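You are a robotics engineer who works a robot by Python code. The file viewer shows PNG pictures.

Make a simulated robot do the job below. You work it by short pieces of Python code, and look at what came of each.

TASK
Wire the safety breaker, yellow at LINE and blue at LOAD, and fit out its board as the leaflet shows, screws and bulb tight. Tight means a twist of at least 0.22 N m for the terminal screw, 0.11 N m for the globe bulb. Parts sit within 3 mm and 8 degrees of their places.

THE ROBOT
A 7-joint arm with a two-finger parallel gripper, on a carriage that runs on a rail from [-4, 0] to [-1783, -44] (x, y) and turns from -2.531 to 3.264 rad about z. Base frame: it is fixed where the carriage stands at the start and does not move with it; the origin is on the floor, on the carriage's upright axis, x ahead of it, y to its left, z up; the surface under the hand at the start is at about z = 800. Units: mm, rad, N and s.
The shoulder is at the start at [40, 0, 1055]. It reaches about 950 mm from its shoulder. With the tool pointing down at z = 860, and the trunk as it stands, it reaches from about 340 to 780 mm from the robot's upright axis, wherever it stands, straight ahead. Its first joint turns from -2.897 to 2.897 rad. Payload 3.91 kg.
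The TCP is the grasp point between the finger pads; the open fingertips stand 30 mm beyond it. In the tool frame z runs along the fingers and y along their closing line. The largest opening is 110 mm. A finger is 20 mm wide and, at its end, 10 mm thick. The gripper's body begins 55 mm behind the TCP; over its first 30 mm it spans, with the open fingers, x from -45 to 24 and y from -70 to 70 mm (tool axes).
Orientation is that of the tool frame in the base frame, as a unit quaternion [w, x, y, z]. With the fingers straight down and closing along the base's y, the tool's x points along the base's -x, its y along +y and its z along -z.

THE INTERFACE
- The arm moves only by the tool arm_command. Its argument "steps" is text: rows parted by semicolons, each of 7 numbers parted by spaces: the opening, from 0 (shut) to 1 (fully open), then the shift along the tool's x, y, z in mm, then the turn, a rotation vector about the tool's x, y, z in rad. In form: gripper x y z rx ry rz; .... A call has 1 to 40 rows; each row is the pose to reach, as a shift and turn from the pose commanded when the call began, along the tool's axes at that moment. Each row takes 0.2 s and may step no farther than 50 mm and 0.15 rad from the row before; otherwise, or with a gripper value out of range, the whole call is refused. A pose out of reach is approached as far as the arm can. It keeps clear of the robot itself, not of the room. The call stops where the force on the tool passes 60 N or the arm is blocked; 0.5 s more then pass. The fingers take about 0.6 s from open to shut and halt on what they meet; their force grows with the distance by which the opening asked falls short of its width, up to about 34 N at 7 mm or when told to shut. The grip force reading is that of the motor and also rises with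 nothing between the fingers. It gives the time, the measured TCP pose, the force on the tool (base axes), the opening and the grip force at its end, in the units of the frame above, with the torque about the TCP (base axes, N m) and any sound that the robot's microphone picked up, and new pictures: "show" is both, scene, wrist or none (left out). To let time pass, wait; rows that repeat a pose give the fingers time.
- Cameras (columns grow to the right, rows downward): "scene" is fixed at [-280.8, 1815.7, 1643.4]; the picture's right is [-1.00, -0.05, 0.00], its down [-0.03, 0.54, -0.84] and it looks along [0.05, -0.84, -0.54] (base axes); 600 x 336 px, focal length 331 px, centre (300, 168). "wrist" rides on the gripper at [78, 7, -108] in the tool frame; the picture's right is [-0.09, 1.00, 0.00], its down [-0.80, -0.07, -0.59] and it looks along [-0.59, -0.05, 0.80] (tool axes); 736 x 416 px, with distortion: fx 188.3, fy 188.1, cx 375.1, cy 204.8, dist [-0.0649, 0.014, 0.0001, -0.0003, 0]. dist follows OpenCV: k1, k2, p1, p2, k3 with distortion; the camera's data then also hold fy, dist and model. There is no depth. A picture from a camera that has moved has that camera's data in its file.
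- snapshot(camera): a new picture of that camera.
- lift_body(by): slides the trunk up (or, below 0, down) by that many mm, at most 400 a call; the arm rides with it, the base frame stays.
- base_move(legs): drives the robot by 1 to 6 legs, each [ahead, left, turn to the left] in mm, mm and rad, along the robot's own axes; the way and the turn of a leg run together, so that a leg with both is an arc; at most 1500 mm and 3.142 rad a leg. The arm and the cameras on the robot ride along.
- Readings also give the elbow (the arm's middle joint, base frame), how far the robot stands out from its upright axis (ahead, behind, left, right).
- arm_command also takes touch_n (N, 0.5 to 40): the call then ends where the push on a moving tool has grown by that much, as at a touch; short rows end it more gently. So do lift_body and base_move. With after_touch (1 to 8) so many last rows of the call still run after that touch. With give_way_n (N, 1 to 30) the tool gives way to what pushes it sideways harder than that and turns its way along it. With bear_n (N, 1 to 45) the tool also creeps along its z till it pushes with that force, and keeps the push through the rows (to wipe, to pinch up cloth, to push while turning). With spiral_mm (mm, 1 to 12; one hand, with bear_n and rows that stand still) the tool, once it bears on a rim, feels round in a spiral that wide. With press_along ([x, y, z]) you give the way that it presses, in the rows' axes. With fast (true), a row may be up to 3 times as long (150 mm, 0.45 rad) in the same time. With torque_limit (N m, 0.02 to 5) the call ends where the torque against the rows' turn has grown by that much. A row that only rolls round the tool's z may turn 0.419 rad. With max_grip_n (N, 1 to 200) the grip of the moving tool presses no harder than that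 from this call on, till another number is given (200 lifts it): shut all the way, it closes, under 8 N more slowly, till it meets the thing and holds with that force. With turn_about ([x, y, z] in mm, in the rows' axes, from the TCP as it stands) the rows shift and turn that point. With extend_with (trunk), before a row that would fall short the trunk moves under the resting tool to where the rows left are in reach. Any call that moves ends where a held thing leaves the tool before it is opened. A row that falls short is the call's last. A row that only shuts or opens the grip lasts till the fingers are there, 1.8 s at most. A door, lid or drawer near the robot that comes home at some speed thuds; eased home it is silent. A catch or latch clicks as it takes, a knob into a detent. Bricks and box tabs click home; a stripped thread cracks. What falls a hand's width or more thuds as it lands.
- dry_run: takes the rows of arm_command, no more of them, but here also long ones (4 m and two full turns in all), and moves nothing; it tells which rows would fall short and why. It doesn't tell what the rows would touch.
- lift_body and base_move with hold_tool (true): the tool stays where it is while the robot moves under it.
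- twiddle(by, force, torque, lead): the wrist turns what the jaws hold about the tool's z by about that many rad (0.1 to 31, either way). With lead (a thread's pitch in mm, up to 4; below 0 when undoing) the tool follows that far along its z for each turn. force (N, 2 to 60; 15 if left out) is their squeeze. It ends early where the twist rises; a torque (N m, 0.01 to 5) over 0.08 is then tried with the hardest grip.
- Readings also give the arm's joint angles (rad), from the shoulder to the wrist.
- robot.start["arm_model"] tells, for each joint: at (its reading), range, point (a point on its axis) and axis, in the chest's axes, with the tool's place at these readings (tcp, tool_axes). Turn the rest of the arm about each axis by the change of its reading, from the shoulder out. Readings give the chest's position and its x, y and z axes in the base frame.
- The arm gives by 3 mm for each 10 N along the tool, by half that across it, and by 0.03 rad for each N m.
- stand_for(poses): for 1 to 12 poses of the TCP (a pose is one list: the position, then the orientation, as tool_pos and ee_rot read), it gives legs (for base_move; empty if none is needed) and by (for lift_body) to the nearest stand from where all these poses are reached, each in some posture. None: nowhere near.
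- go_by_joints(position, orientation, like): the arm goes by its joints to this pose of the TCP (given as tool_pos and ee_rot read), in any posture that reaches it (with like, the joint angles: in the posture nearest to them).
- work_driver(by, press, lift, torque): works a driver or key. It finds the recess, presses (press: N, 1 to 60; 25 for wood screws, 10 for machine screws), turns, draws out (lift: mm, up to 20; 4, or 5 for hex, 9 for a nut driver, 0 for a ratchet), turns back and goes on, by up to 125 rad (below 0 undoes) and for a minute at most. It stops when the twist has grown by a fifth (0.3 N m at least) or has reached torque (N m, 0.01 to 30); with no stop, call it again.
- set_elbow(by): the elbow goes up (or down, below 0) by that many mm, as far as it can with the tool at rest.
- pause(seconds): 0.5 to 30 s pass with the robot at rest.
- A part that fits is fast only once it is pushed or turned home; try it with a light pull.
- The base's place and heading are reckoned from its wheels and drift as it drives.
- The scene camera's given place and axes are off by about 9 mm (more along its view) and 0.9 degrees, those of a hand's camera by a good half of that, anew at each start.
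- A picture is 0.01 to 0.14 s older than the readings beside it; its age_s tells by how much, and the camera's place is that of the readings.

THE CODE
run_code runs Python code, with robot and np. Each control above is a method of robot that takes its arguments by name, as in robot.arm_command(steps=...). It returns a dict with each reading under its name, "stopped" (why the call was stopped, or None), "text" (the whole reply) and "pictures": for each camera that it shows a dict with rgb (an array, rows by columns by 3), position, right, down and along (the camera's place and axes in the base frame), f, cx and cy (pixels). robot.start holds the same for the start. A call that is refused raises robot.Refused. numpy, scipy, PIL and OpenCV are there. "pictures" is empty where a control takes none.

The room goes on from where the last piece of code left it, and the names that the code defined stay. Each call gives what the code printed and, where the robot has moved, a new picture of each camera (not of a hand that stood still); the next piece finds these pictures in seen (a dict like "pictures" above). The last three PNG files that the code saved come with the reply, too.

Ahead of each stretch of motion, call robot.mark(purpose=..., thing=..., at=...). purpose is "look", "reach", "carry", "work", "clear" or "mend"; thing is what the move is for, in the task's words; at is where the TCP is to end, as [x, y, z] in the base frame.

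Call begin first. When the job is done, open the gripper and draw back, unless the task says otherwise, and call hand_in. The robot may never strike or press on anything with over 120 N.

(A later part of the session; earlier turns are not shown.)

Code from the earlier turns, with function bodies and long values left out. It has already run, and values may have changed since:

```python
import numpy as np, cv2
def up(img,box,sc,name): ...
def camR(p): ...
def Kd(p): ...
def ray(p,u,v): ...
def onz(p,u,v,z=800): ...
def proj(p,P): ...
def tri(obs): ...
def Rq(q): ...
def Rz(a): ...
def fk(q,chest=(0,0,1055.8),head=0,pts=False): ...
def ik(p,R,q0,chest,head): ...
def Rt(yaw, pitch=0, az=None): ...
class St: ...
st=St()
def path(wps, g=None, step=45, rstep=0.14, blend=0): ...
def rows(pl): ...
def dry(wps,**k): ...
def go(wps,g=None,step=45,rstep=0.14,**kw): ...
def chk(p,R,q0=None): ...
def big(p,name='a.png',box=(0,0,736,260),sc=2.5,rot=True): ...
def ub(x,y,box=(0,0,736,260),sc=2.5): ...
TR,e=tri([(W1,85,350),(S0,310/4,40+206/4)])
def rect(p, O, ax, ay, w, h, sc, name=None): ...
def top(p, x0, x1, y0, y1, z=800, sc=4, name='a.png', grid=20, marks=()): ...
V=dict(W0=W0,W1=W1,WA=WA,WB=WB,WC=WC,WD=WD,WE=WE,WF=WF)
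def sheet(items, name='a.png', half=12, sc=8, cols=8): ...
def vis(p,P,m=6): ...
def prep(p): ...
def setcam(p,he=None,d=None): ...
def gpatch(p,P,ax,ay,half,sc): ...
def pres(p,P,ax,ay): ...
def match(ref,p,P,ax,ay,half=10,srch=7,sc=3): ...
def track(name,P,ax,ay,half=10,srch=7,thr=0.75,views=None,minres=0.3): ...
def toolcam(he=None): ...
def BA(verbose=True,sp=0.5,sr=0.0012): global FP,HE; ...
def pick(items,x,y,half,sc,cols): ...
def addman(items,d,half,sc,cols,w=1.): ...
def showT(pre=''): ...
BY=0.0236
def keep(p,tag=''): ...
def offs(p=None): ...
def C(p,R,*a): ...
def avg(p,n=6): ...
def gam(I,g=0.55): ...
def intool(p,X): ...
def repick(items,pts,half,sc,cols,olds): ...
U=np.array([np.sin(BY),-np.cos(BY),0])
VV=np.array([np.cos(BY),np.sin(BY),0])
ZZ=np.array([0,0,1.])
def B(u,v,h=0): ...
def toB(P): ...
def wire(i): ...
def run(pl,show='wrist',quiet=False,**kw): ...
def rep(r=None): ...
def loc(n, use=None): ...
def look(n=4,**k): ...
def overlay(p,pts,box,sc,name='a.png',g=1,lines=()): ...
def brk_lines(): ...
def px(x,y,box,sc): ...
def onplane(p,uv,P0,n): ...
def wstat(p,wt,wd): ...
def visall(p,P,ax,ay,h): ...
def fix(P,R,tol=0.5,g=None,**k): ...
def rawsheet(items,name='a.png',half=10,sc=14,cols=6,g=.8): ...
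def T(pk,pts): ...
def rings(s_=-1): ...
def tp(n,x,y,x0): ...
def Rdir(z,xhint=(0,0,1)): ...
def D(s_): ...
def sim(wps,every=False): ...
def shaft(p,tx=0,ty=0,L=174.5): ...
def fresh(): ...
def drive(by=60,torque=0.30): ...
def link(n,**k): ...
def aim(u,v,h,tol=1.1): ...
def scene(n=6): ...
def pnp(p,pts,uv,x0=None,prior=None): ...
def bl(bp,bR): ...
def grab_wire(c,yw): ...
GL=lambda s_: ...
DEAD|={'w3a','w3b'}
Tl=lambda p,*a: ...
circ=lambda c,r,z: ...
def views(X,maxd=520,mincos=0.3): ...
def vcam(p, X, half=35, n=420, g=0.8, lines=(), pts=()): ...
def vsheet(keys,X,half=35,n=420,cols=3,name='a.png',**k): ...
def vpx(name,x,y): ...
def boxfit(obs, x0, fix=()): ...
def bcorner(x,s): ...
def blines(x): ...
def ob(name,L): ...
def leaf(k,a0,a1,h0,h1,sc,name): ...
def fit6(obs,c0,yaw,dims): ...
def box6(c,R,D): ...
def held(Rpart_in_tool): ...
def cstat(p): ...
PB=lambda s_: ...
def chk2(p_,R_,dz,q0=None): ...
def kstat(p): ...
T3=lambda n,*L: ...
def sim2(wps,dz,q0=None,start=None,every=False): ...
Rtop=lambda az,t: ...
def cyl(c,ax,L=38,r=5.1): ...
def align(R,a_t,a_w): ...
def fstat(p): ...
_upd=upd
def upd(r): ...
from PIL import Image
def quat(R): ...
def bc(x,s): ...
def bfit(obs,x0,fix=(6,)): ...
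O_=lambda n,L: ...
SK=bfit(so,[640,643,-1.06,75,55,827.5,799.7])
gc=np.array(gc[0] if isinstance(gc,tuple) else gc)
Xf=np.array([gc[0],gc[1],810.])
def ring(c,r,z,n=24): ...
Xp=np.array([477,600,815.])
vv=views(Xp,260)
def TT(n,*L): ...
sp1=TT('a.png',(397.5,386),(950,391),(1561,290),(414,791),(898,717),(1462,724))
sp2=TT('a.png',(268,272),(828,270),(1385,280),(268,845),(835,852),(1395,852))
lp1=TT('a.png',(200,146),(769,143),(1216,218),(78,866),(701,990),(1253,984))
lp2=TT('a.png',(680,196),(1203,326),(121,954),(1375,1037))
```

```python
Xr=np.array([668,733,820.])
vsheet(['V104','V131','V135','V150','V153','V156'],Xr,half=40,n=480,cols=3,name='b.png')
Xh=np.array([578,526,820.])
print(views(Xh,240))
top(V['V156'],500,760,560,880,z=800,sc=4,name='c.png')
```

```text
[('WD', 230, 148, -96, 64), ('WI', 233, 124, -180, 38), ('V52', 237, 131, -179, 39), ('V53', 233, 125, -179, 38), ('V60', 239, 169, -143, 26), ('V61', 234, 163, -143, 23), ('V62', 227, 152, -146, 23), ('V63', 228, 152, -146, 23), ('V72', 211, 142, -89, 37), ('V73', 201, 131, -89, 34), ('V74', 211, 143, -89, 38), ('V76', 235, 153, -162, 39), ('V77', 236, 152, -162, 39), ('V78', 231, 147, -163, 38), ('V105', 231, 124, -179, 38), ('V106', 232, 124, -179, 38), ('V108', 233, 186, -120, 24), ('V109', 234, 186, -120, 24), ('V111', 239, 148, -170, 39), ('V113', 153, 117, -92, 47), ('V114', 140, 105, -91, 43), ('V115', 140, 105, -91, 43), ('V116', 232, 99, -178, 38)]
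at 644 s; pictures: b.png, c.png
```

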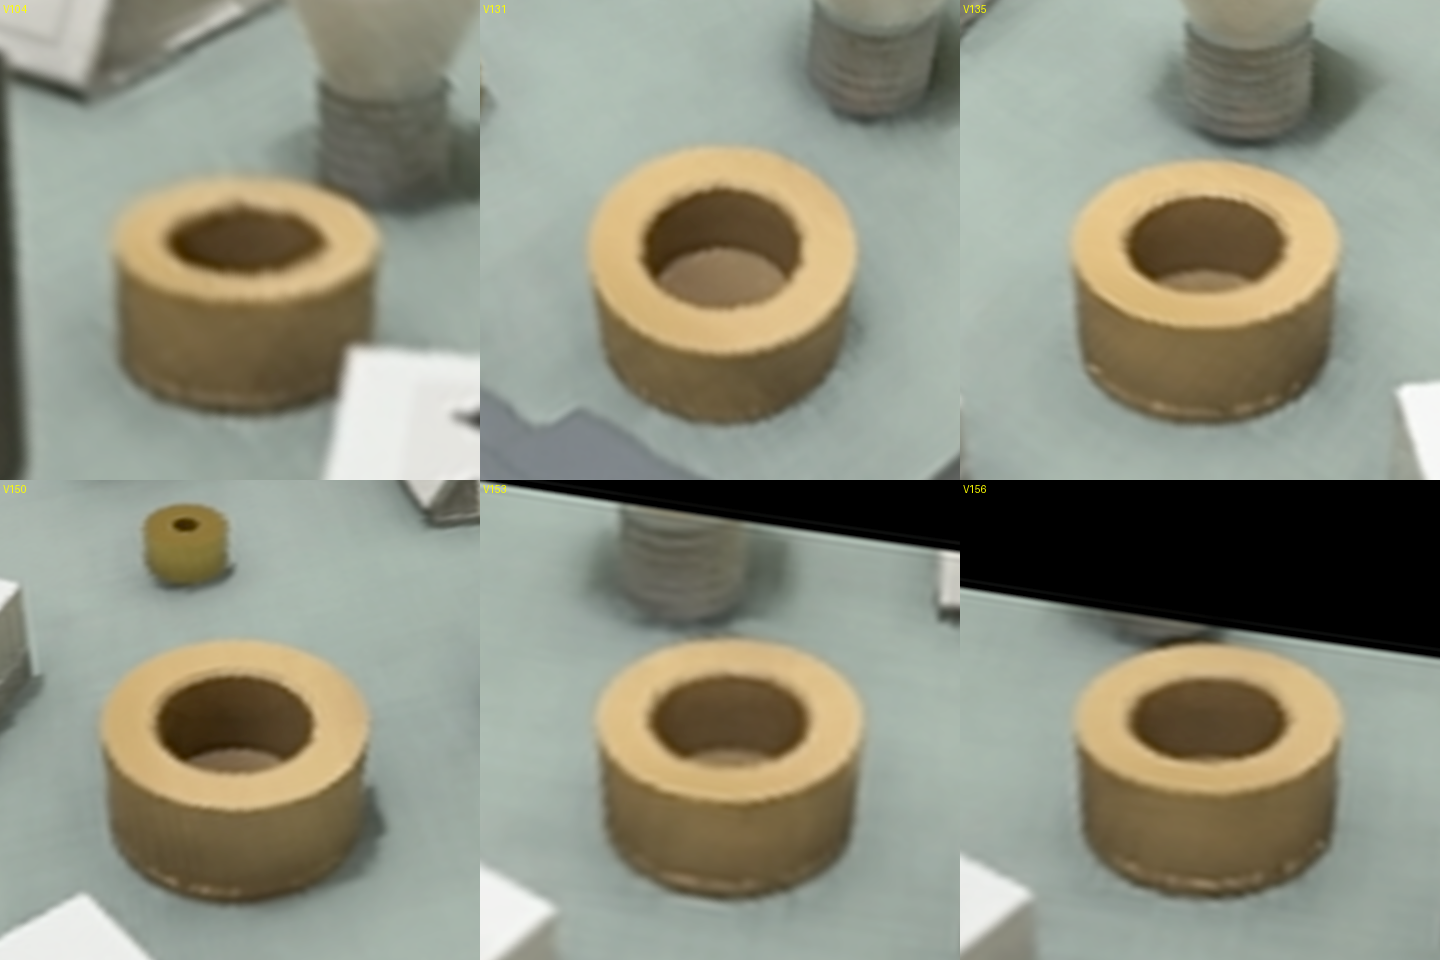

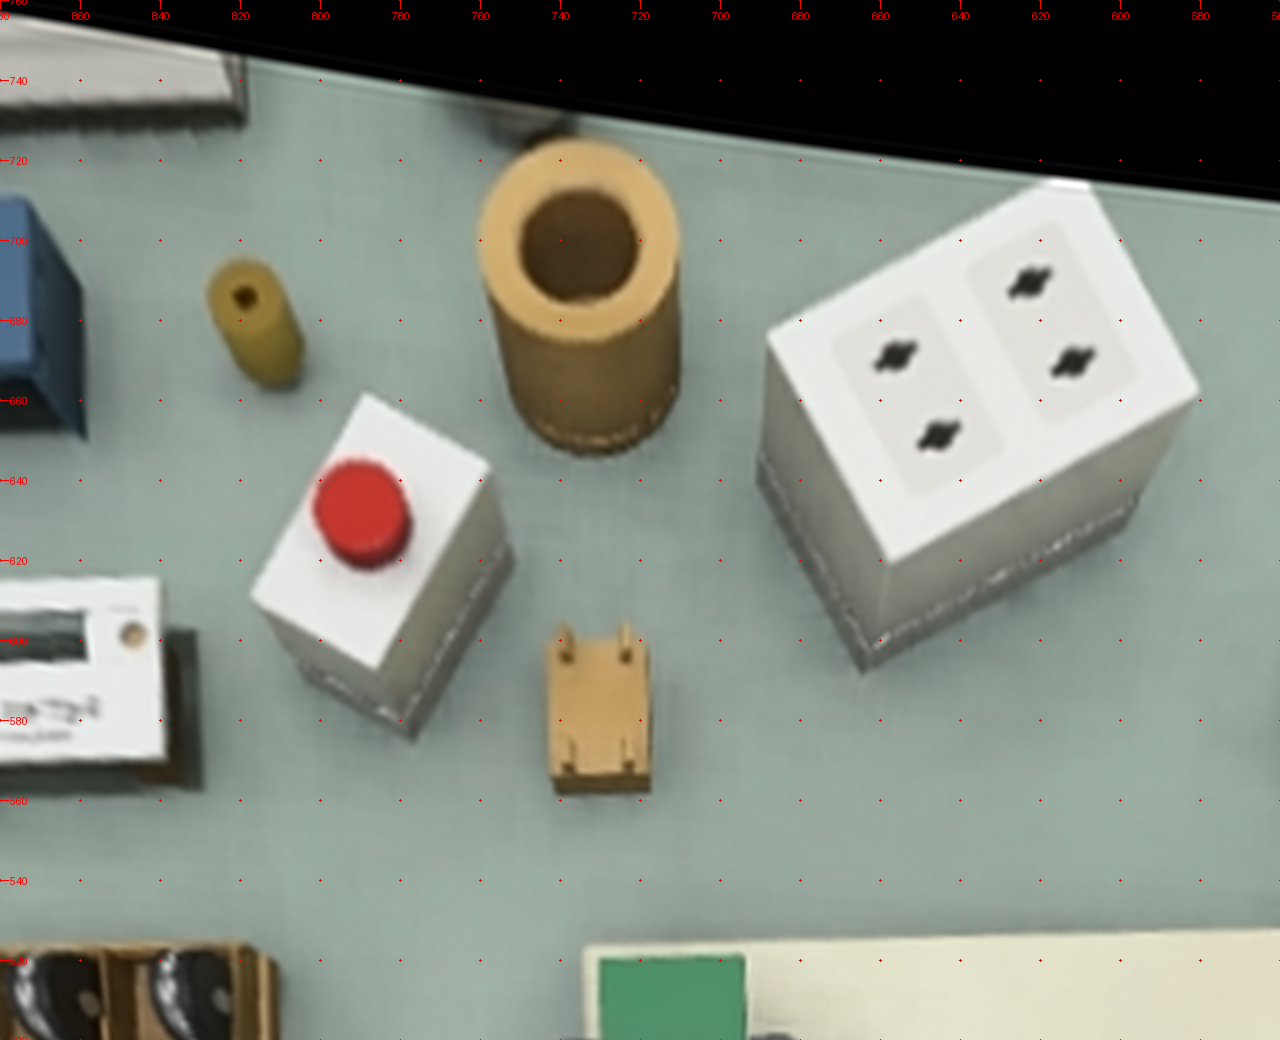

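```python
rc_=TT('b.png',(246,240),(722,248),(1206,244),(235,724),(729,720),(1208,718))
RING=rc_
print(np.abs(Rtop(0.3,0.5)-Rt(0.3+np.pi,0.5,az=0.3)).max())
azS=SK[2]+np.pi/2; tS=np.radians(35)
RS=Rt(azS,tS,az=azS); print(RS.round(2))
tipS=np.array([SK[0],SK[1],812.0])-1.0*np.array([np.cos(azS),np.sin(azS),0])
pS=tipS-30*RS[:,2]; print(pS, np.linalg.norm(pS-205*RS[:,2]-np.array([25.2,31.1,995])))
p0=st.cp+np.array([0,0,6.5])
R0_=st.cR
W1=[(p0,R0_,0,4),(p0,R0_,0.37)]
W2=[(p0+np.array([-3,-3,28]),R0_,0.37,20),
    (np.array([462,672,925.]),Rt(2.7,0.62,az=0.2),0.5),
    (np.array([505,630,935.]),Rt(1.6,0.55,az=0.45),0.8),
    (pS-62*RS[:,2]+np.array([0,0,8]),Rt(azS+0.25,tS,az=azS),0.82),
    (pS-36*RS[:,2],RS,0.82,20)]
sim(W1+W2)
print(dry(W1+W2)['text'] if isinstance(dry(W1+W2),dict) else dry(W1+W2))
```

```text
[666.83 731.3  820.87] B [-125.4   273.01    9.22] [[0.3, 0.0], [0.4, -0.2], [0.4, -0.1], [-0.2, -0.0], [0.1, 0.1], [0.3, 0.4]]
3.3306690738754696e-16
[[-0.72 -0.48  0.5 ]
 [-0.39  0.88  0.28]
 [-0.57  0.   -0.82]]
[616.85 636.27 836.57] 734.671431370233
[459.68 707.16 845.69] [-0.3   1.31 -0.09  0.56 -0.74  1.04 -1.67] 0.0
[459.68 707.16 845.69] [-0.3   1.31 -0.09  0.56 -0.74  1.04 -1.67] 0.0
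[456.68 704.16 873.69] [-0.3   1.24 -0.09  0.61 -0.74  1.05 -1.68] 0.0
[462. 672. 925.] [-0.22  1.01 -0.04  0.88 -0.56  0.92 -1.33] 0.0
[505. 630. 935.] [-0.14  0.91 -0.13  1.03 -0.24  0.74 -0.49] 0.0
[585.68 619.15 895.36] [-0.07  1.07 -0.25  0.86 -0.01  0.65  0.16] 0.0
[598.75 626.33 866.06] [-0.07  1.17 -0.29  0.75  0.05  0.67  0.38] 0.0
worst 0.0 rows 27
every row is in reach
every row is in reach
None
at 644 s; pictures: scene, wrist
```

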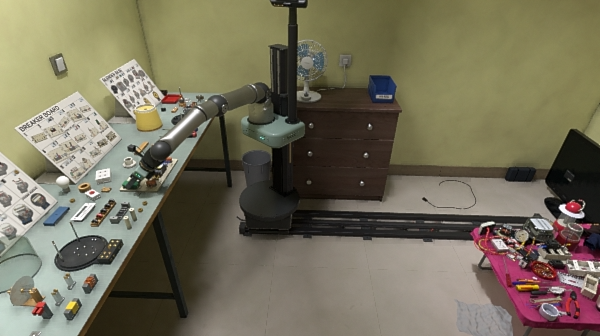

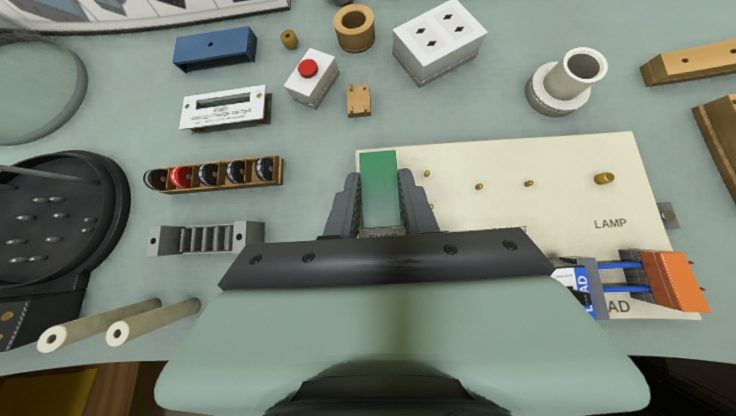

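```python
p0=st.cp+np.array([0.3,1.0,6.5])
robot.mark(purpose='clear',thing='fuse cover',at=[float(x) for x in p0+np.array([-3,-3,28])])
W1=[(p0,R0_,0,4),(p0,R0_,0.37),(p0+np.array([-3,-3,28]),R0_,0.37,15)]
r=go(W1,show='wrist')
p=st.r['pictures']['wrist']; Image.fromarray(p['rgb']).resize((1472,832),Image.LANCZOS).save('w.png')
robot.mark(purpose='reach',thing='socket',at=[float(x) for x in pS])
r=go(W2[1:])
p=look()
def blines2(x):
    P=lambda *s: bc(x,s)
    return [[P(-1,-1,1),P(1,-1,1),P(1,1,1),P(-1,1,1),P(-1,-1,1)],[P(-1,-1,0),P(1,-1,0)],[P(-1,-1,0),P(-1,-1,1)],[P(1,-1,0),P(1,-1,1)]]
overlay(p,[],(190,60,560,290),4,'a.png',lines=blines2(SK))
print(intool(p,np.array([SK[0],SK[1],812.])))
```

```text
t 645.9 p [459.2, 705.3, 872.4] z [0.709, 0.022, -0.705] y [0.03, -1.0, -0.0] F [-0.2, 0.1, 0.0] T [0.02, 0.05, 0.02] w 41.1 gf 0.1 q [-0.298, 1.258, -0.082, 0.581, -0.733, 1.059, -1.705]
t 650.9 p [600.0, 628.7, 866.0] z [0.504, 0.271, -0.82] y [-0.48, 0.877, -0.005] F [-0.2, -0.1, 0.4] T [0.02, 0.02, 0.03] w 90.0 gf 0.0 q [-0.059, 1.18, -0.276, 0.719, 0.03, 0.686, 0.394]
loc V157 23 d [ 0.43  0.2   0.27 -0.27  1.42  0.84] med 0.24 ep [599.75 628.75 865.7 ]
est [599.75 628.75 865.7 ] offset [-1.   -2.42  0.36] [ 3.44 -0.14 -0.21]
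[ 0.53 -1.49 65.11]
at 651 s; pictures: scene, wrist, w.png, a.png
```

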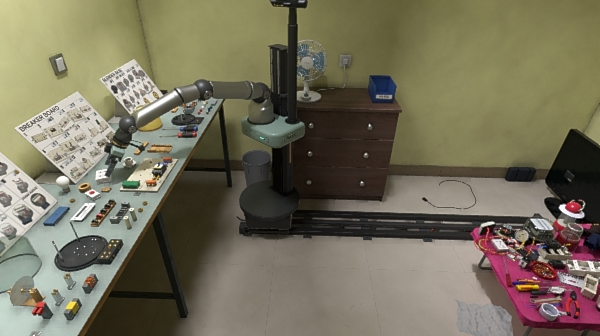

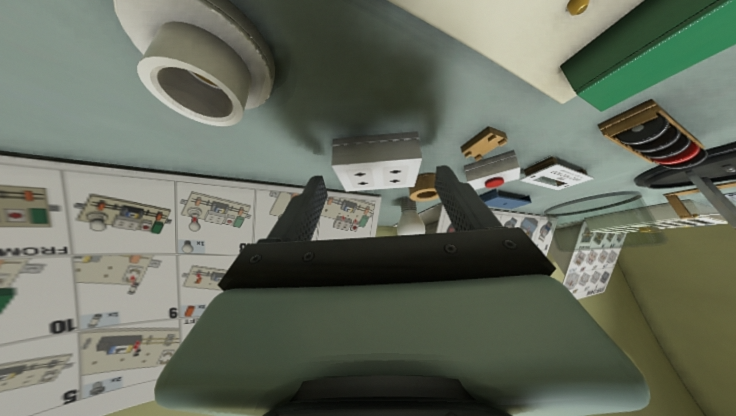

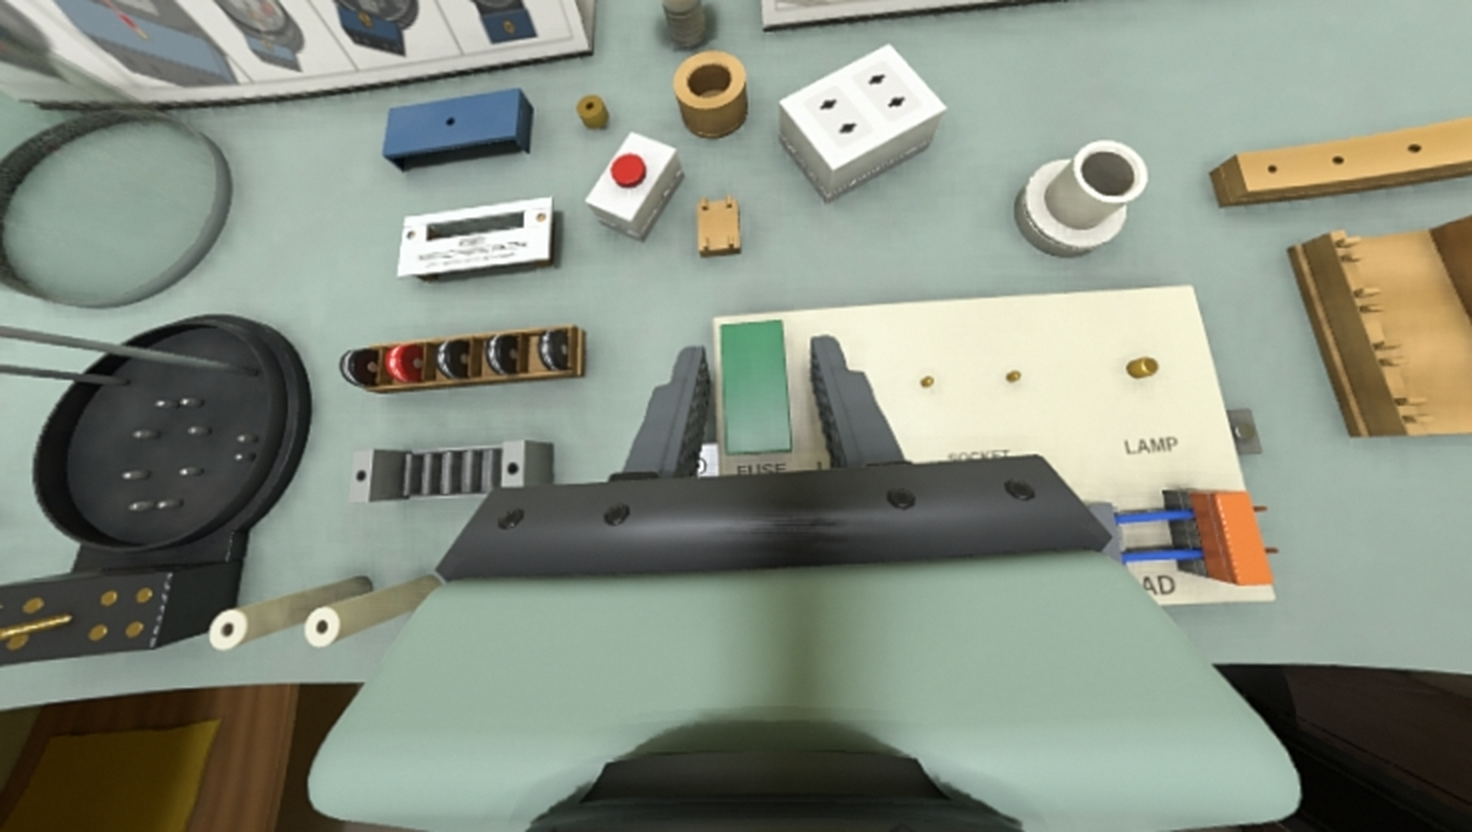

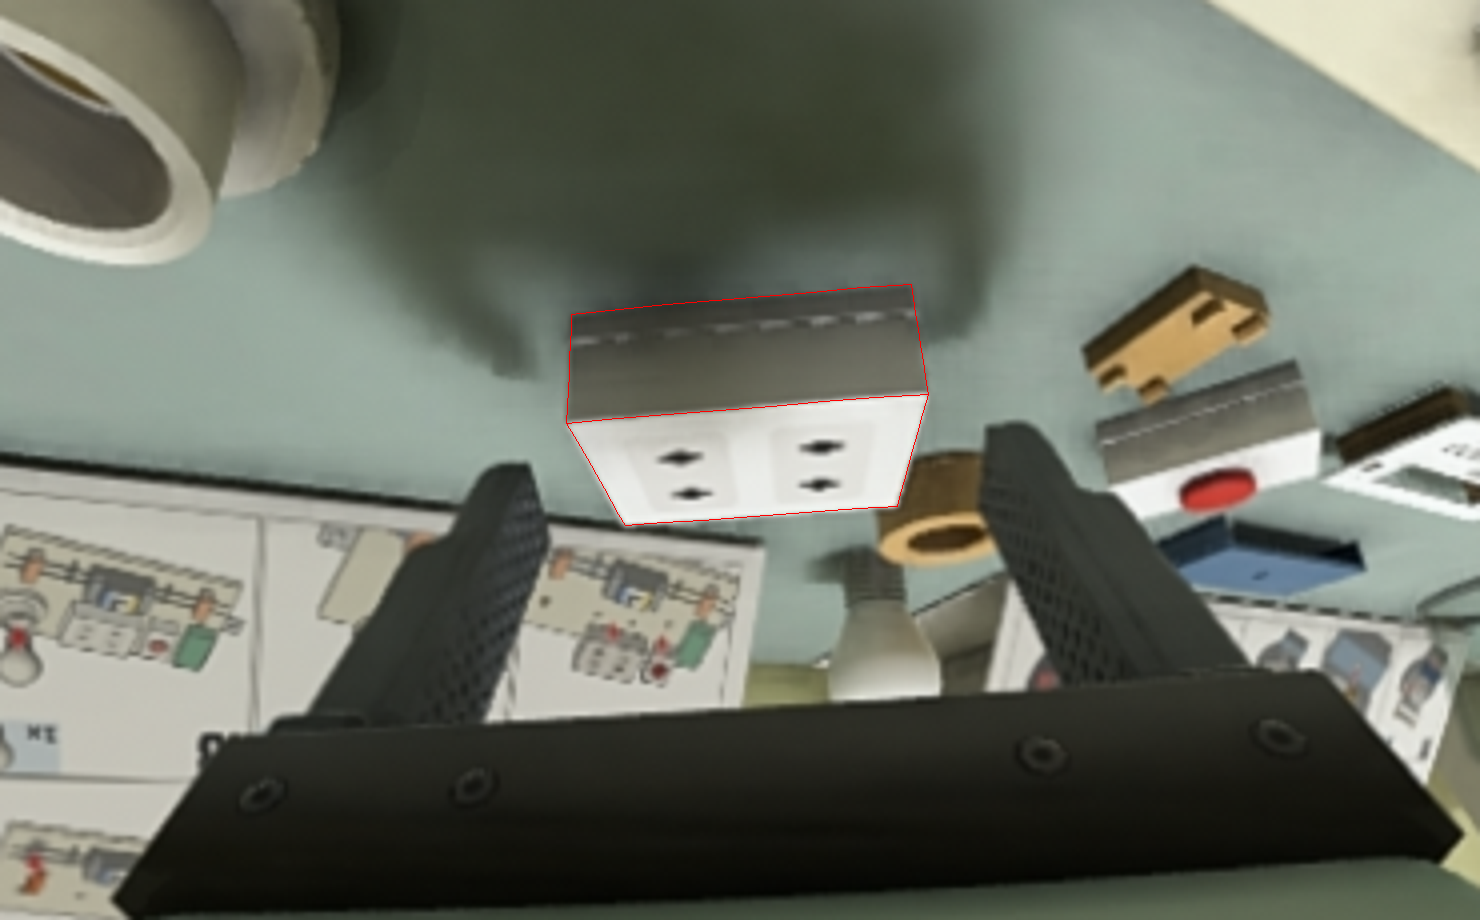

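```python
r=go([C(pS,RS,0.82,9)],touch_n=5)
p=look(); print(intool(p,np.array([SK[0],SK[1],812.])))
```

```text
t 652.9 p [617.8, 636.7, 837.3] z [0.502, 0.278, -0.819] y [-0.482, 0.876, 0.003] F [-0.7, 0.5, -0.6] T [-0.06, 0.03, 0.01] w 90.0 gf 0.0 q [-0.019, 1.312, -0.264, 0.524, 0.038, 0.742, 0.391]
loc V158 18 d [-0.44  0.07  0.12 -0.67  1.24 -0.25] med 0.31 ep [617.28 635.92 837.51]
est [617.28 635.92 837.51] offset [-1.42 -2.07 -0.57] [ 0.96 -3.11 -0.38]
[-0.16  0.41 31.22]
at 653 s; pictures: scene, wrist
```

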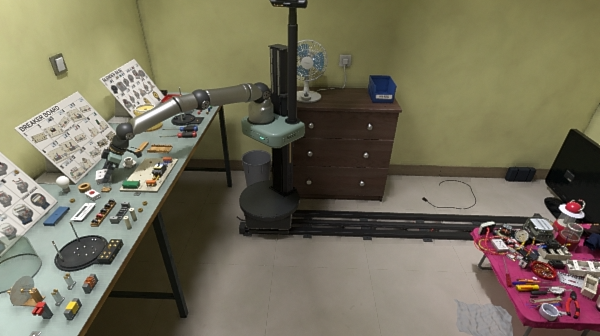

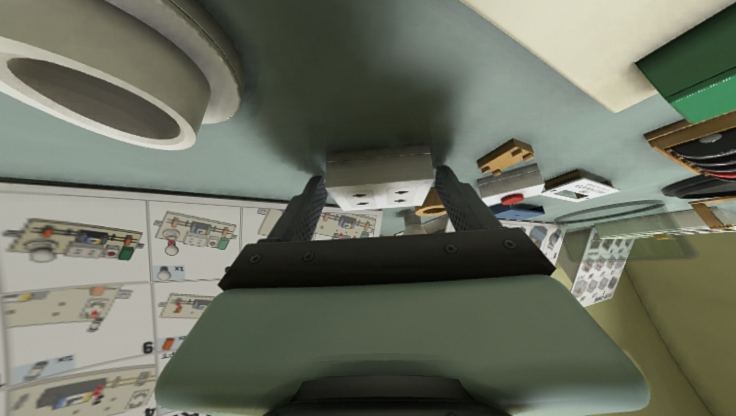

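```python
for k in ['s1','s2']:
    DEAD.add(k) if isinstance(DEAD,set) else DEAD.append(k)
r=go([(st.cp,st.cR,0)],max_grip_n=200)
p=look()
overlay(p,[],(280,110,480,230),7,'a.png',g=0.7,lines=blines2(SK))
pgS=p
```

```text
t 653.8 p [617.7, 636.7, 837.0] z [0.501, 0.28, -0.819] y [-0.483, 0.876, 0.004] F [0.0, -0.1, -0.8] T [-0.02, 0.0, -0.04] w 74.5 gf 33.3 q [-0.019, 1.311, -0.264, 0.525, 0.038, 0.74, 0.391]
    {'mean force': [-0.05, -0.16, 0.11]} 
loc V159 18 d [-0.36 -0.09  0.18 -0.79  1.48 -0.06] med 0.39 ep [617.24 635.76 837.28]
est [617.24 635.76 837.28] offset [-1.39 -1.91 -0.34] [-0.14 -3.7  -0.85]
at 654 s; pictures: scene, wrist, a.png
```

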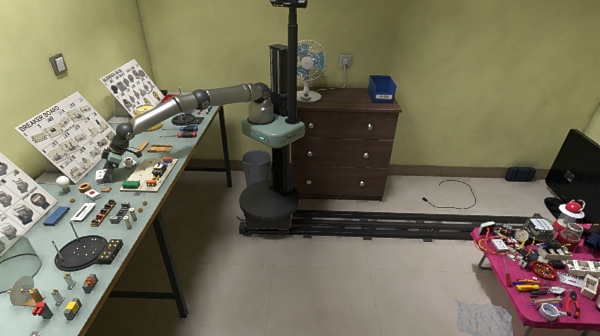

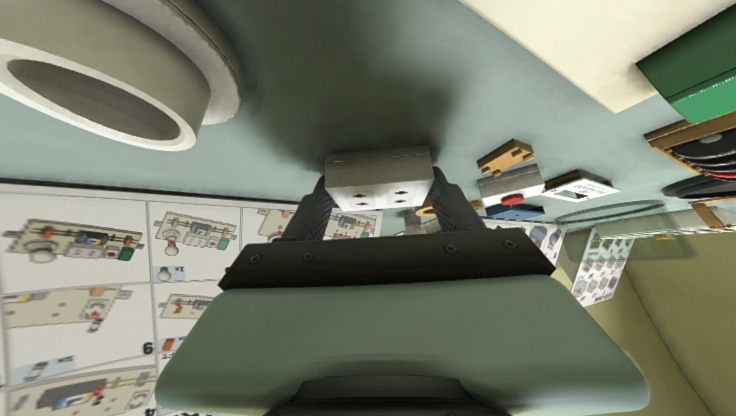

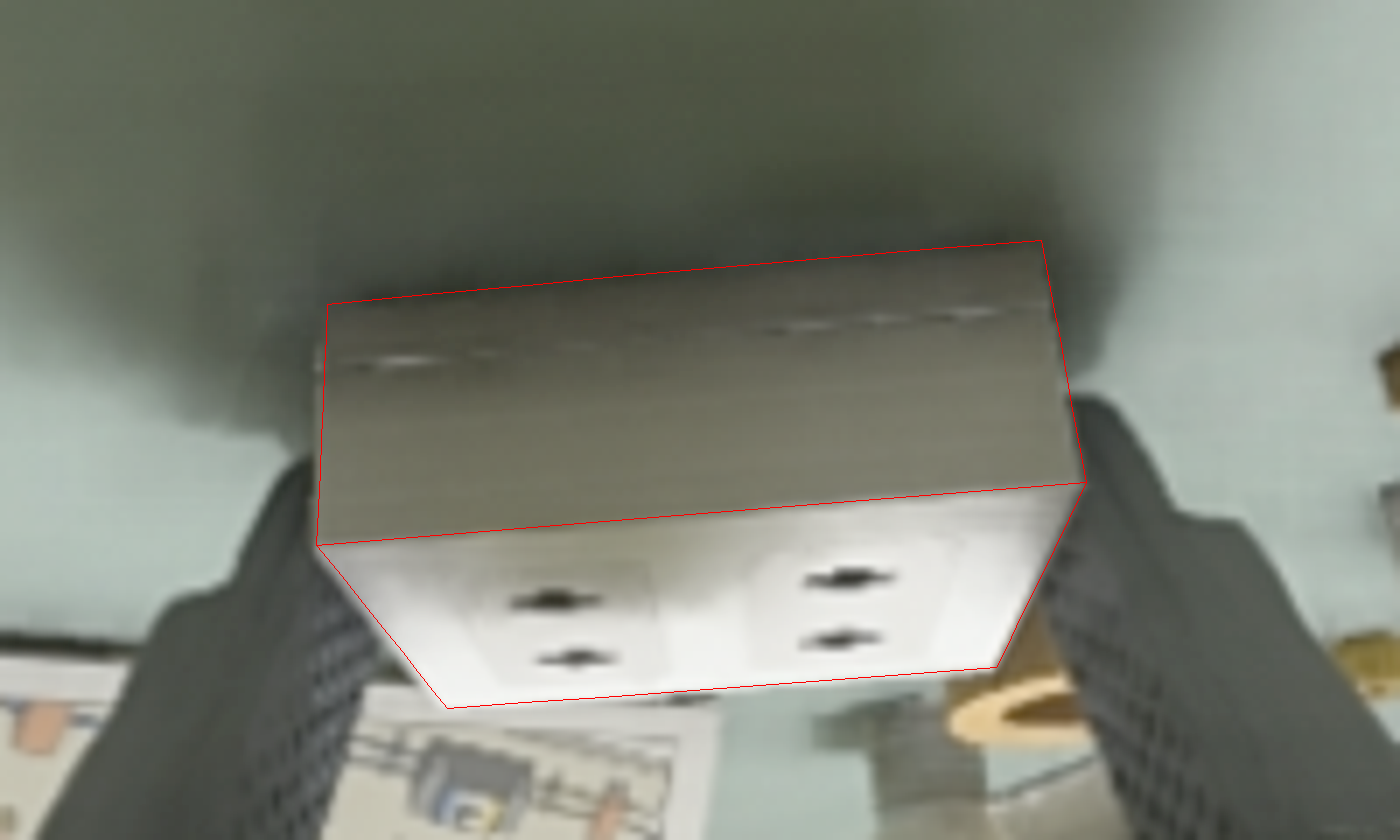

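```python
def grip_rel(p,x):
    c=intool(p,np.array([x[0],x[1],x[6]])); Rr=p['eR'].T@Rz(x[2])
    print('in tool',c.round(2),'long',Rr[:,0].round(4))
    return c,Rr
pc,pR=grip_rel(pgS,SK); pc[1]=0.0
pR=align(pR,np.array([1.,0,0]),np.array([0,-1.,0])); print(pR.round(4))
def pstat(p):
    c=p['ep']+p['eR']@pc; R=p['eR']@pR; Mb=np.c_[U,VV,ZZ].T
    print('bottom centre',toB(c).round(2),'long',(Mb@R[:,0]).round(4),'up',(Mb@R[:,2]).round(4)); return toB(c)
RSb=Rz(BY-np.pi/2)@pR.T
pSb=B(-0.35,80.05,0)-RSb@pc; print(pSb,RSb.round(3))
up_=np.array([0,0,1.])
W=[(st.cp+np.array([-4,-3,22]),st.cR,0,12),(np.array([560,620,880.]),Rt(0.32,tS,az=0.32),0),(pSb+np.array([14,2,34]),RSb,0),C(pSb+up_*13,RSb,0,10)]
sim(W)
robot.mark(purpose='carry',thing='socket',at=[float(x) for x in pSb])
r=go(W)
p=look(); pstat(p)
```

```text
in tool [ 6.66  0.44 41.18] long [-0. -1. -0.]
[[ 0.   -0.82 -0.57]
 [-1.    0.   -0.  ]
 [ 0.    0.57 -0.82]]
[458.76 601.31 849.23] [[-0.82 -0.02  0.57]
 [-0.02  1.    0.01]
 [-0.57 -0.   -0.82]]
[611.86 630.85 858.94] [-0.03  1.23 -0.27  0.64  0.04  0.71  0.38] 0.0
[560. 620. 880.] [-0.21  1.08 -0.42  0.92  0.01  0.67  0.66] 0.0
[472.76 603.31 883.23] [-0.48  1.01 -0.63  1.17 -0.    0.74  1.06] 0.0
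[457.38 599.4  861.89] [-0.52  1.02 -0.64  1.24 -0.    0.68  1.1 ] 0.0
worst 0.0 rows 10
t 656.2 p [460.3, 600.4, 861.3] z [0.574, 0.01, -0.819] y [-0.025, 1.0, -0.006] F [-0.1, 0.2, -0.6] T [0.01, 0.03, 0.01] w 74.4 gf 33.2 q [-0.506, 1.019, -0.625, 1.215, -0.024, 0.696, 1.107]
loc V160 6 d [-0.59  0.1   0.22  1.22 -0.08 -1.29] med 0.37 ep [458.89 600.68 861.12]
est [458.89 600.68 861.12] offset [-1.52 -1.28  0.77] [ 3.28 -0.8  -1.5 ]
bottom centre [ 0.4  80.27 11.94] long [1. 0. 0.] up [-0. -0.  1.]
at 656 s; pictures: scene, wrist
```

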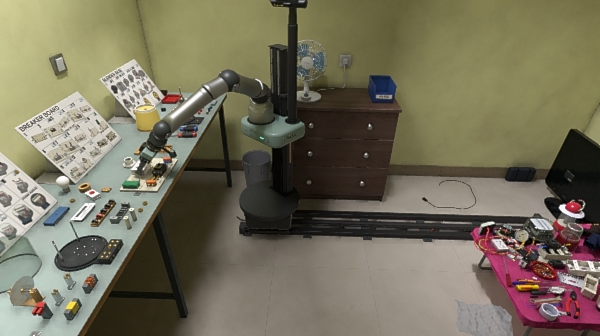

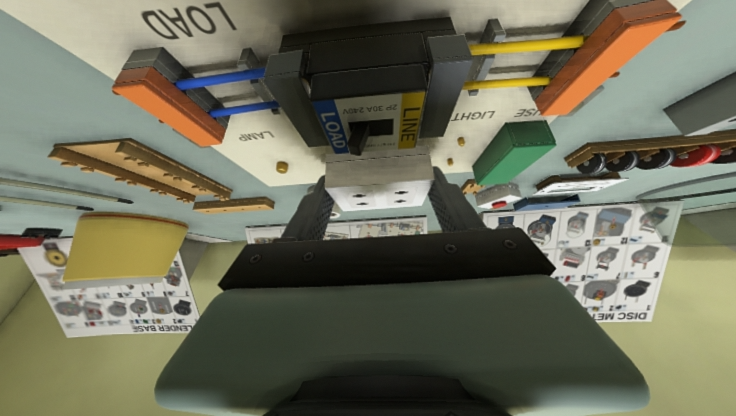

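```python
np.set_printoptions(precision=3,suppress=True)
def hlines(p,L,W,H):
    P=lambda a,b,c: p['ep']+p['eR']@(pc+pR@np.array([a*L/2,b*W/2,c*H]))
    return [[P(-1,-1,1),P(1,-1,1),P(1,1,1),P(-1,1,1),P(-1,-1,1)],[P(-1,-1,0),P(1,-1,0),P(1,1,0),P(-1,1,0),P(-1,-1,0)]]+[[P(a,b,0),P(a,b,1)] for a in(-1,1) for b in (-1,1)]
overlay(p,[lp1,lp2,sp1,sp2,B(88,80,0)],(260,100,500,230),6,'a.png',g=0.7,lines=hlines(p,SK[3],SK[4],27.75)); pstat(p)
```

```text
bottom centre [ 0.4  80.27 11.94] long [1.    0.001 0.004] up [-0.004 -0.003  1.   ]
at 656 s; pictures: a.png
```

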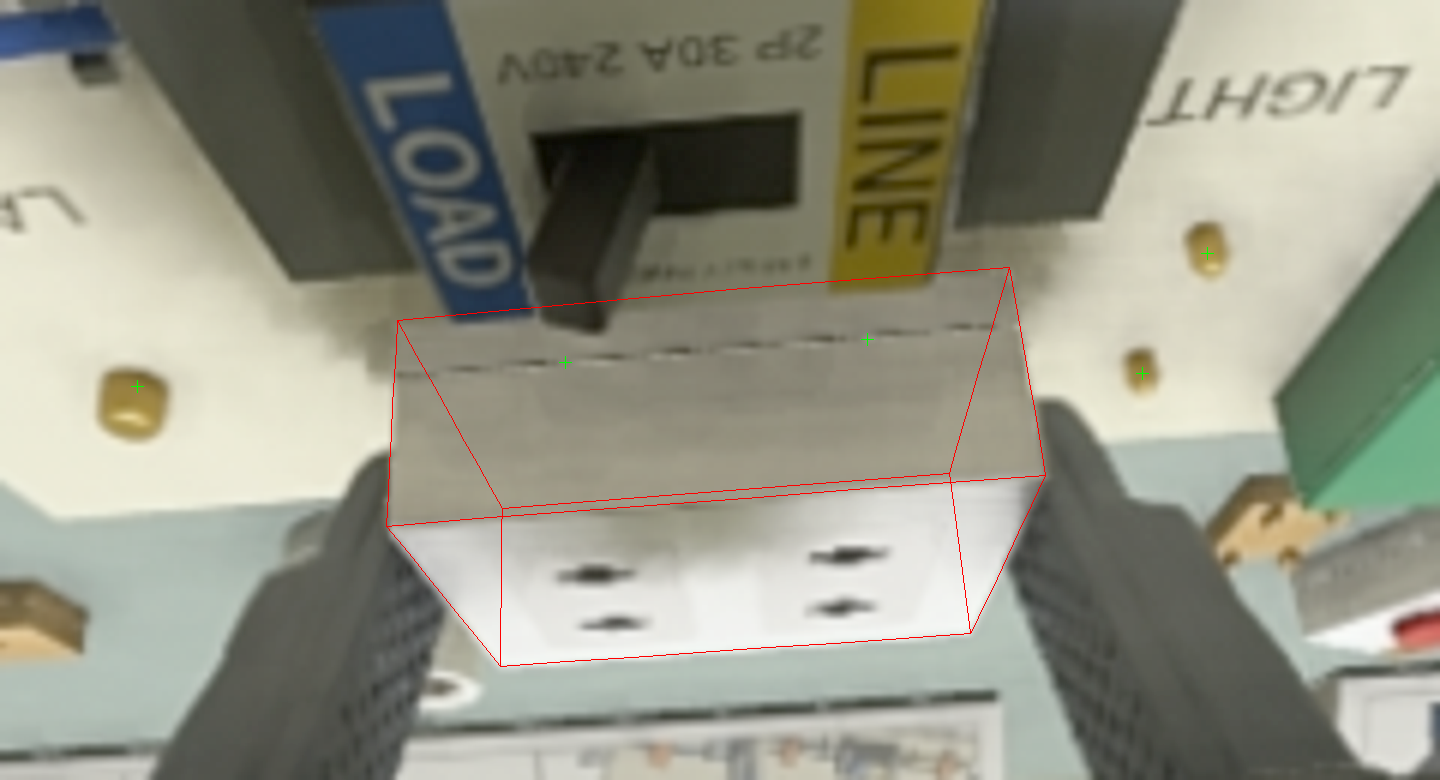

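```python
robot.mark(purpose='carry',thing='socket',at=[float(x) for x in pSb])
c0=st.cp-0.55*U-0.15*VV
r=go([(c0+up_*-4,st.cR,0,4),(c0+up_*-14.5,st.cR,0,1.5)],touch_n=5)
print(r['stopped'])
p=look(); pstat(p)
```

```text
t 658.1 p [458.4, 601.3, 855.2] z [0.581, 0.01, -0.814] y [-0.027, 1.0, -0.007] F [1.2, 0.2, -0.1] T [-0.02, -0.02, -0.02] w 74.4 gf 33.5 q [-0.513, 1.031, -0.63, 1.22, -0.026, 0.682, 1.117]
    {'stopped in row 7': "the force on the tool changed by as much as was asked; the commanded pose now lies on the row's line, as far along as the tool got"} 
stopped in row 7: the force on the tool changed by as much as was asked; the commanded pose now lies on the row's line, as far along as the tool got
loc V161 7 d [-0.689  0.075 -1.091  1.81  -0.298 -1.253] med 0.36 ep [457.512 601.223 854.275]
est [457.512 601.223 854.275] offset [-0.299 -1.272  0.925] [ 3.643  6.827 -2.122]
bottom centre [-0.16 79.19  5.24] long [1.    0.001 0.004] up [-0.004 -0.01   1.   ]
at 658 s; pictures: scene, wrist
```

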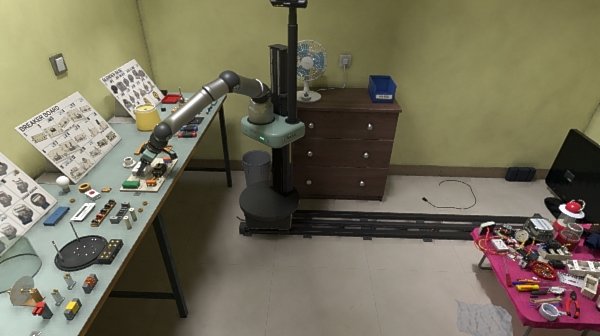

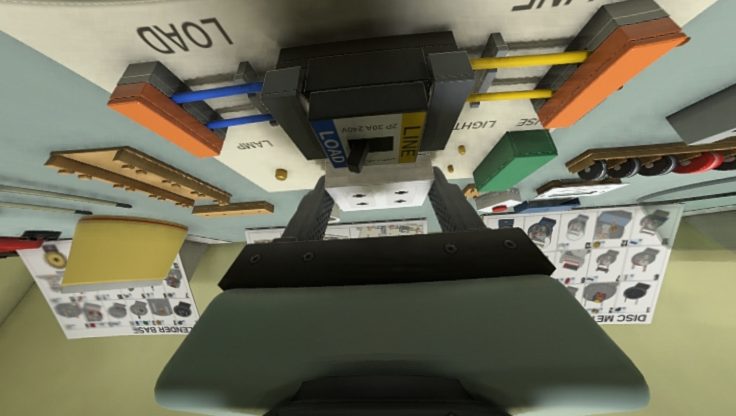

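```python
c0=st.cp+1.0*VV-0.1*U
r=go([(c0,st.cR,0),(c0+up_*-9.5,st.cR,0,1.2)],touch_n=7)
print(r['stopped'])
p=look(); pstat(p)
```

```text
t 659.6 p [458.8, 601.3, 855.0] z [0.576, 0.012, -0.818] y [-0.026, 1.0, -0.004] F [-2.3, -0.7, 0.9] T [-0.04, 0.09, -0.1] w 74.4 gf 33.3 q [-0.51, 1.031, -0.625, 1.218, -0.024, 0.684, 1.114]
    {'stopped in row 5': "the force on the tool changed by as much as was asked; the commanded pose now lies on the row's line, as far along as the tool got"} 
stopped in row 5: the force on the tool changed by as much as was asked; the commanded pose now lies on the row's line, as far along as the tool got
loc V162 7 d [-0.106  0.189 -0.335  1.221 -0.368 -0.748] med 0.35 ep [457.893 601.154 853.985]
est [457.893 601.154 853.985] offset [ 0.318 -1.079  1.015] [ 1.877  2.28  -2.086]
bottom centre [-0.15 79.4   4.86] long [1.    0.001 0.002] up [-0.002 -0.006  1.   ]
at 660 s; pictures: scene, wrist
```

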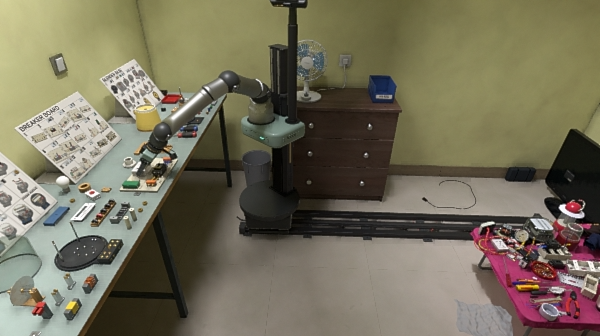

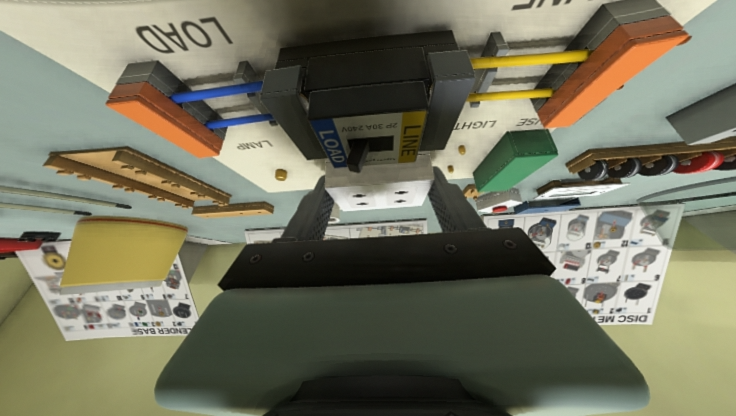

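```python
import dis, io
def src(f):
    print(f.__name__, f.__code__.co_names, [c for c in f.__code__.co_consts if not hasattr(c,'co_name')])
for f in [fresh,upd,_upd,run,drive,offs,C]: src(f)
r=robot.pause(seconds=0.5); print(r['text'])
```

```text
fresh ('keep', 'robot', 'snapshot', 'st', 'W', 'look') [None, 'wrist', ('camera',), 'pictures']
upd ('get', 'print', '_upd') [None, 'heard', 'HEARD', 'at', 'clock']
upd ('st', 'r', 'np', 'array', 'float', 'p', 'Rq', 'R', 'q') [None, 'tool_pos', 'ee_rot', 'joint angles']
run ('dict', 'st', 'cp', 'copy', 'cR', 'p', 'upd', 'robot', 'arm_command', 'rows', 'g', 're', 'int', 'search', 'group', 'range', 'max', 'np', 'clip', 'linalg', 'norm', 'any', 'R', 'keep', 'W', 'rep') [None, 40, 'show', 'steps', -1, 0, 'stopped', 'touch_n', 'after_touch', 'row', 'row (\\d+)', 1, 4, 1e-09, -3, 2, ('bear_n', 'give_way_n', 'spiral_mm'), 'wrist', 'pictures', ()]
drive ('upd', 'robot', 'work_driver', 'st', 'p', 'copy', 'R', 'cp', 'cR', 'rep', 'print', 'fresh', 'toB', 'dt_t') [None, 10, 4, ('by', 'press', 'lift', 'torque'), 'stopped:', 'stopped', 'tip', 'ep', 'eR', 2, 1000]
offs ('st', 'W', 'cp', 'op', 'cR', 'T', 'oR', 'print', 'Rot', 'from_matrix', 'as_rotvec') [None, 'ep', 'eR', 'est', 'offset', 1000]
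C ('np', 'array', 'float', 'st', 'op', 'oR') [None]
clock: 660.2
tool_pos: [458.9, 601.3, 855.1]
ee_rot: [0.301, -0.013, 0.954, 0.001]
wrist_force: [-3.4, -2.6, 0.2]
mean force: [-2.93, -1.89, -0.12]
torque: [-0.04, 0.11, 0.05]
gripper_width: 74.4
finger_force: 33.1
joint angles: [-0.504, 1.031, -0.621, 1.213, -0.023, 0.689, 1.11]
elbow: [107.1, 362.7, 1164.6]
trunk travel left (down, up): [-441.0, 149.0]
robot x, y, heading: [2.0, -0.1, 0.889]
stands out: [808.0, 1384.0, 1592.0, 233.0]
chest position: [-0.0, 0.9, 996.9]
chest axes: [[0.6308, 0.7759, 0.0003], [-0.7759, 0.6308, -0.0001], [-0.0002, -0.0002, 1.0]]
at 660 s; pictures: scene, wrist
```

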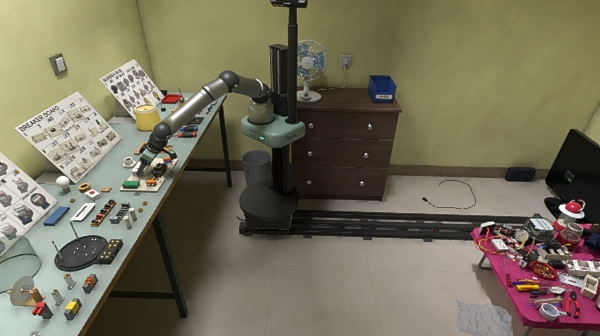

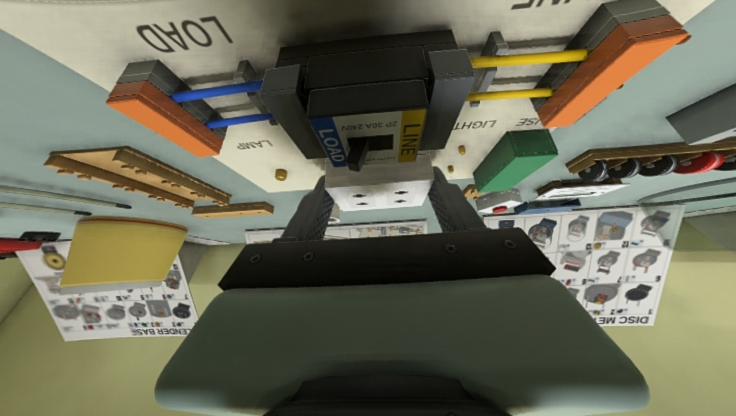

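```python
c0=st.cp+np.array([-0.6,-0.35,0])
robot.mark(purpose='work',thing='socket',at=[float(x) for x in pSb])
r=go([(c0+up_*-1,st.cR,0),(c0+up_*-11,st.cR,0,1.2)],touch_n=14)
print(r['stopped'])
p=look(); pstat(p)
```

```text
t 662.6 p [458.5, 601.1, 850.5] z [0.576, 0.009, -0.818] y [-0.023, 1.0, -0.005] F [-0.9, 1.4, -2.9] T [-0.21, 0.02, -0.17] w 74.4 gf 33.1 q [-0.508, 1.035, -0.623, 1.22, -0.023, 0.679, 1.114]
    {'stopped in row 10': "the force on the tool changed by as much as was asked; the commanded pose now lies on the row's line, as far along as the tool got"} 
stopped in row 10: the force on the tool changed by as much as was asked; the commanded pose now lies on the row's line, as far along as the tool got
loc V163 6 d [ 0.126  0.29  -0.046  0.915  0.043  0.039] med 0.34 ep [458.14  601.209 850.432]
est [458.14  601.209 850.432] offset [-0.53  -1.485  0.068] [ 2.685  0.372 -2.333]
bottom centre [-0.18 79.57  1.27] long [1.    0.002 0.003] up [-0.003 -0.004  1.   ]
at 663 s; pictures: scene, wrist
```

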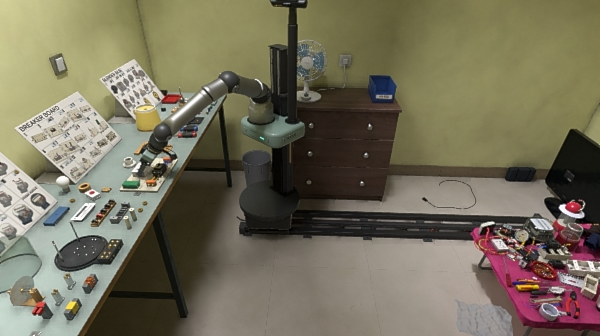

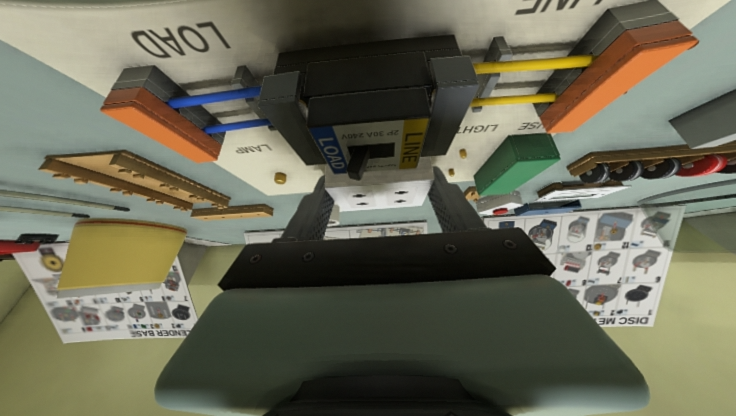

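```python
c0=st.cp+np.array([-0.1,0.3,0])
r=go([(c0+up_*-1.5,st.cR,0),(c0+up_*-7.5,st.cR,0,1.2),(c0+up_*-7.5,st.cR,0)],touch_n=26)
print(r['stopped'])
p=look(); pstat(p)
```

```text
HEARD snap at 664.2
t 664.2 p [458.4, 601.9, 851.3] z [0.582, 0.014, -0.813] y [-0.027, 1.0, -0.002] F [0.4, -1.5, 9.6] T [-0.06, -0.14, -0.01] w 74.4 gf 33.1 q [-0.515, 1.04, -0.63, 1.222, -0.026, 0.67, 1.124]
    {'heard': 'snap'} 
None
loc V164 6 d [-0.243 -0.209 -0.399  0.872 -0.216 -0.511] med 0.34 ep [457.774 601.252 849.804]
est [457.774 601.252 849.804] offset [-0.264 -1.228 -6.804] [ 1.061  9.838 -2.63 ]
bottom centre [-0.29 79.57  0.82] long [1.    0.002 0.002] up [-0.002 -0.013  1.   ]
at 664 s; pictures: scene, wrist
```

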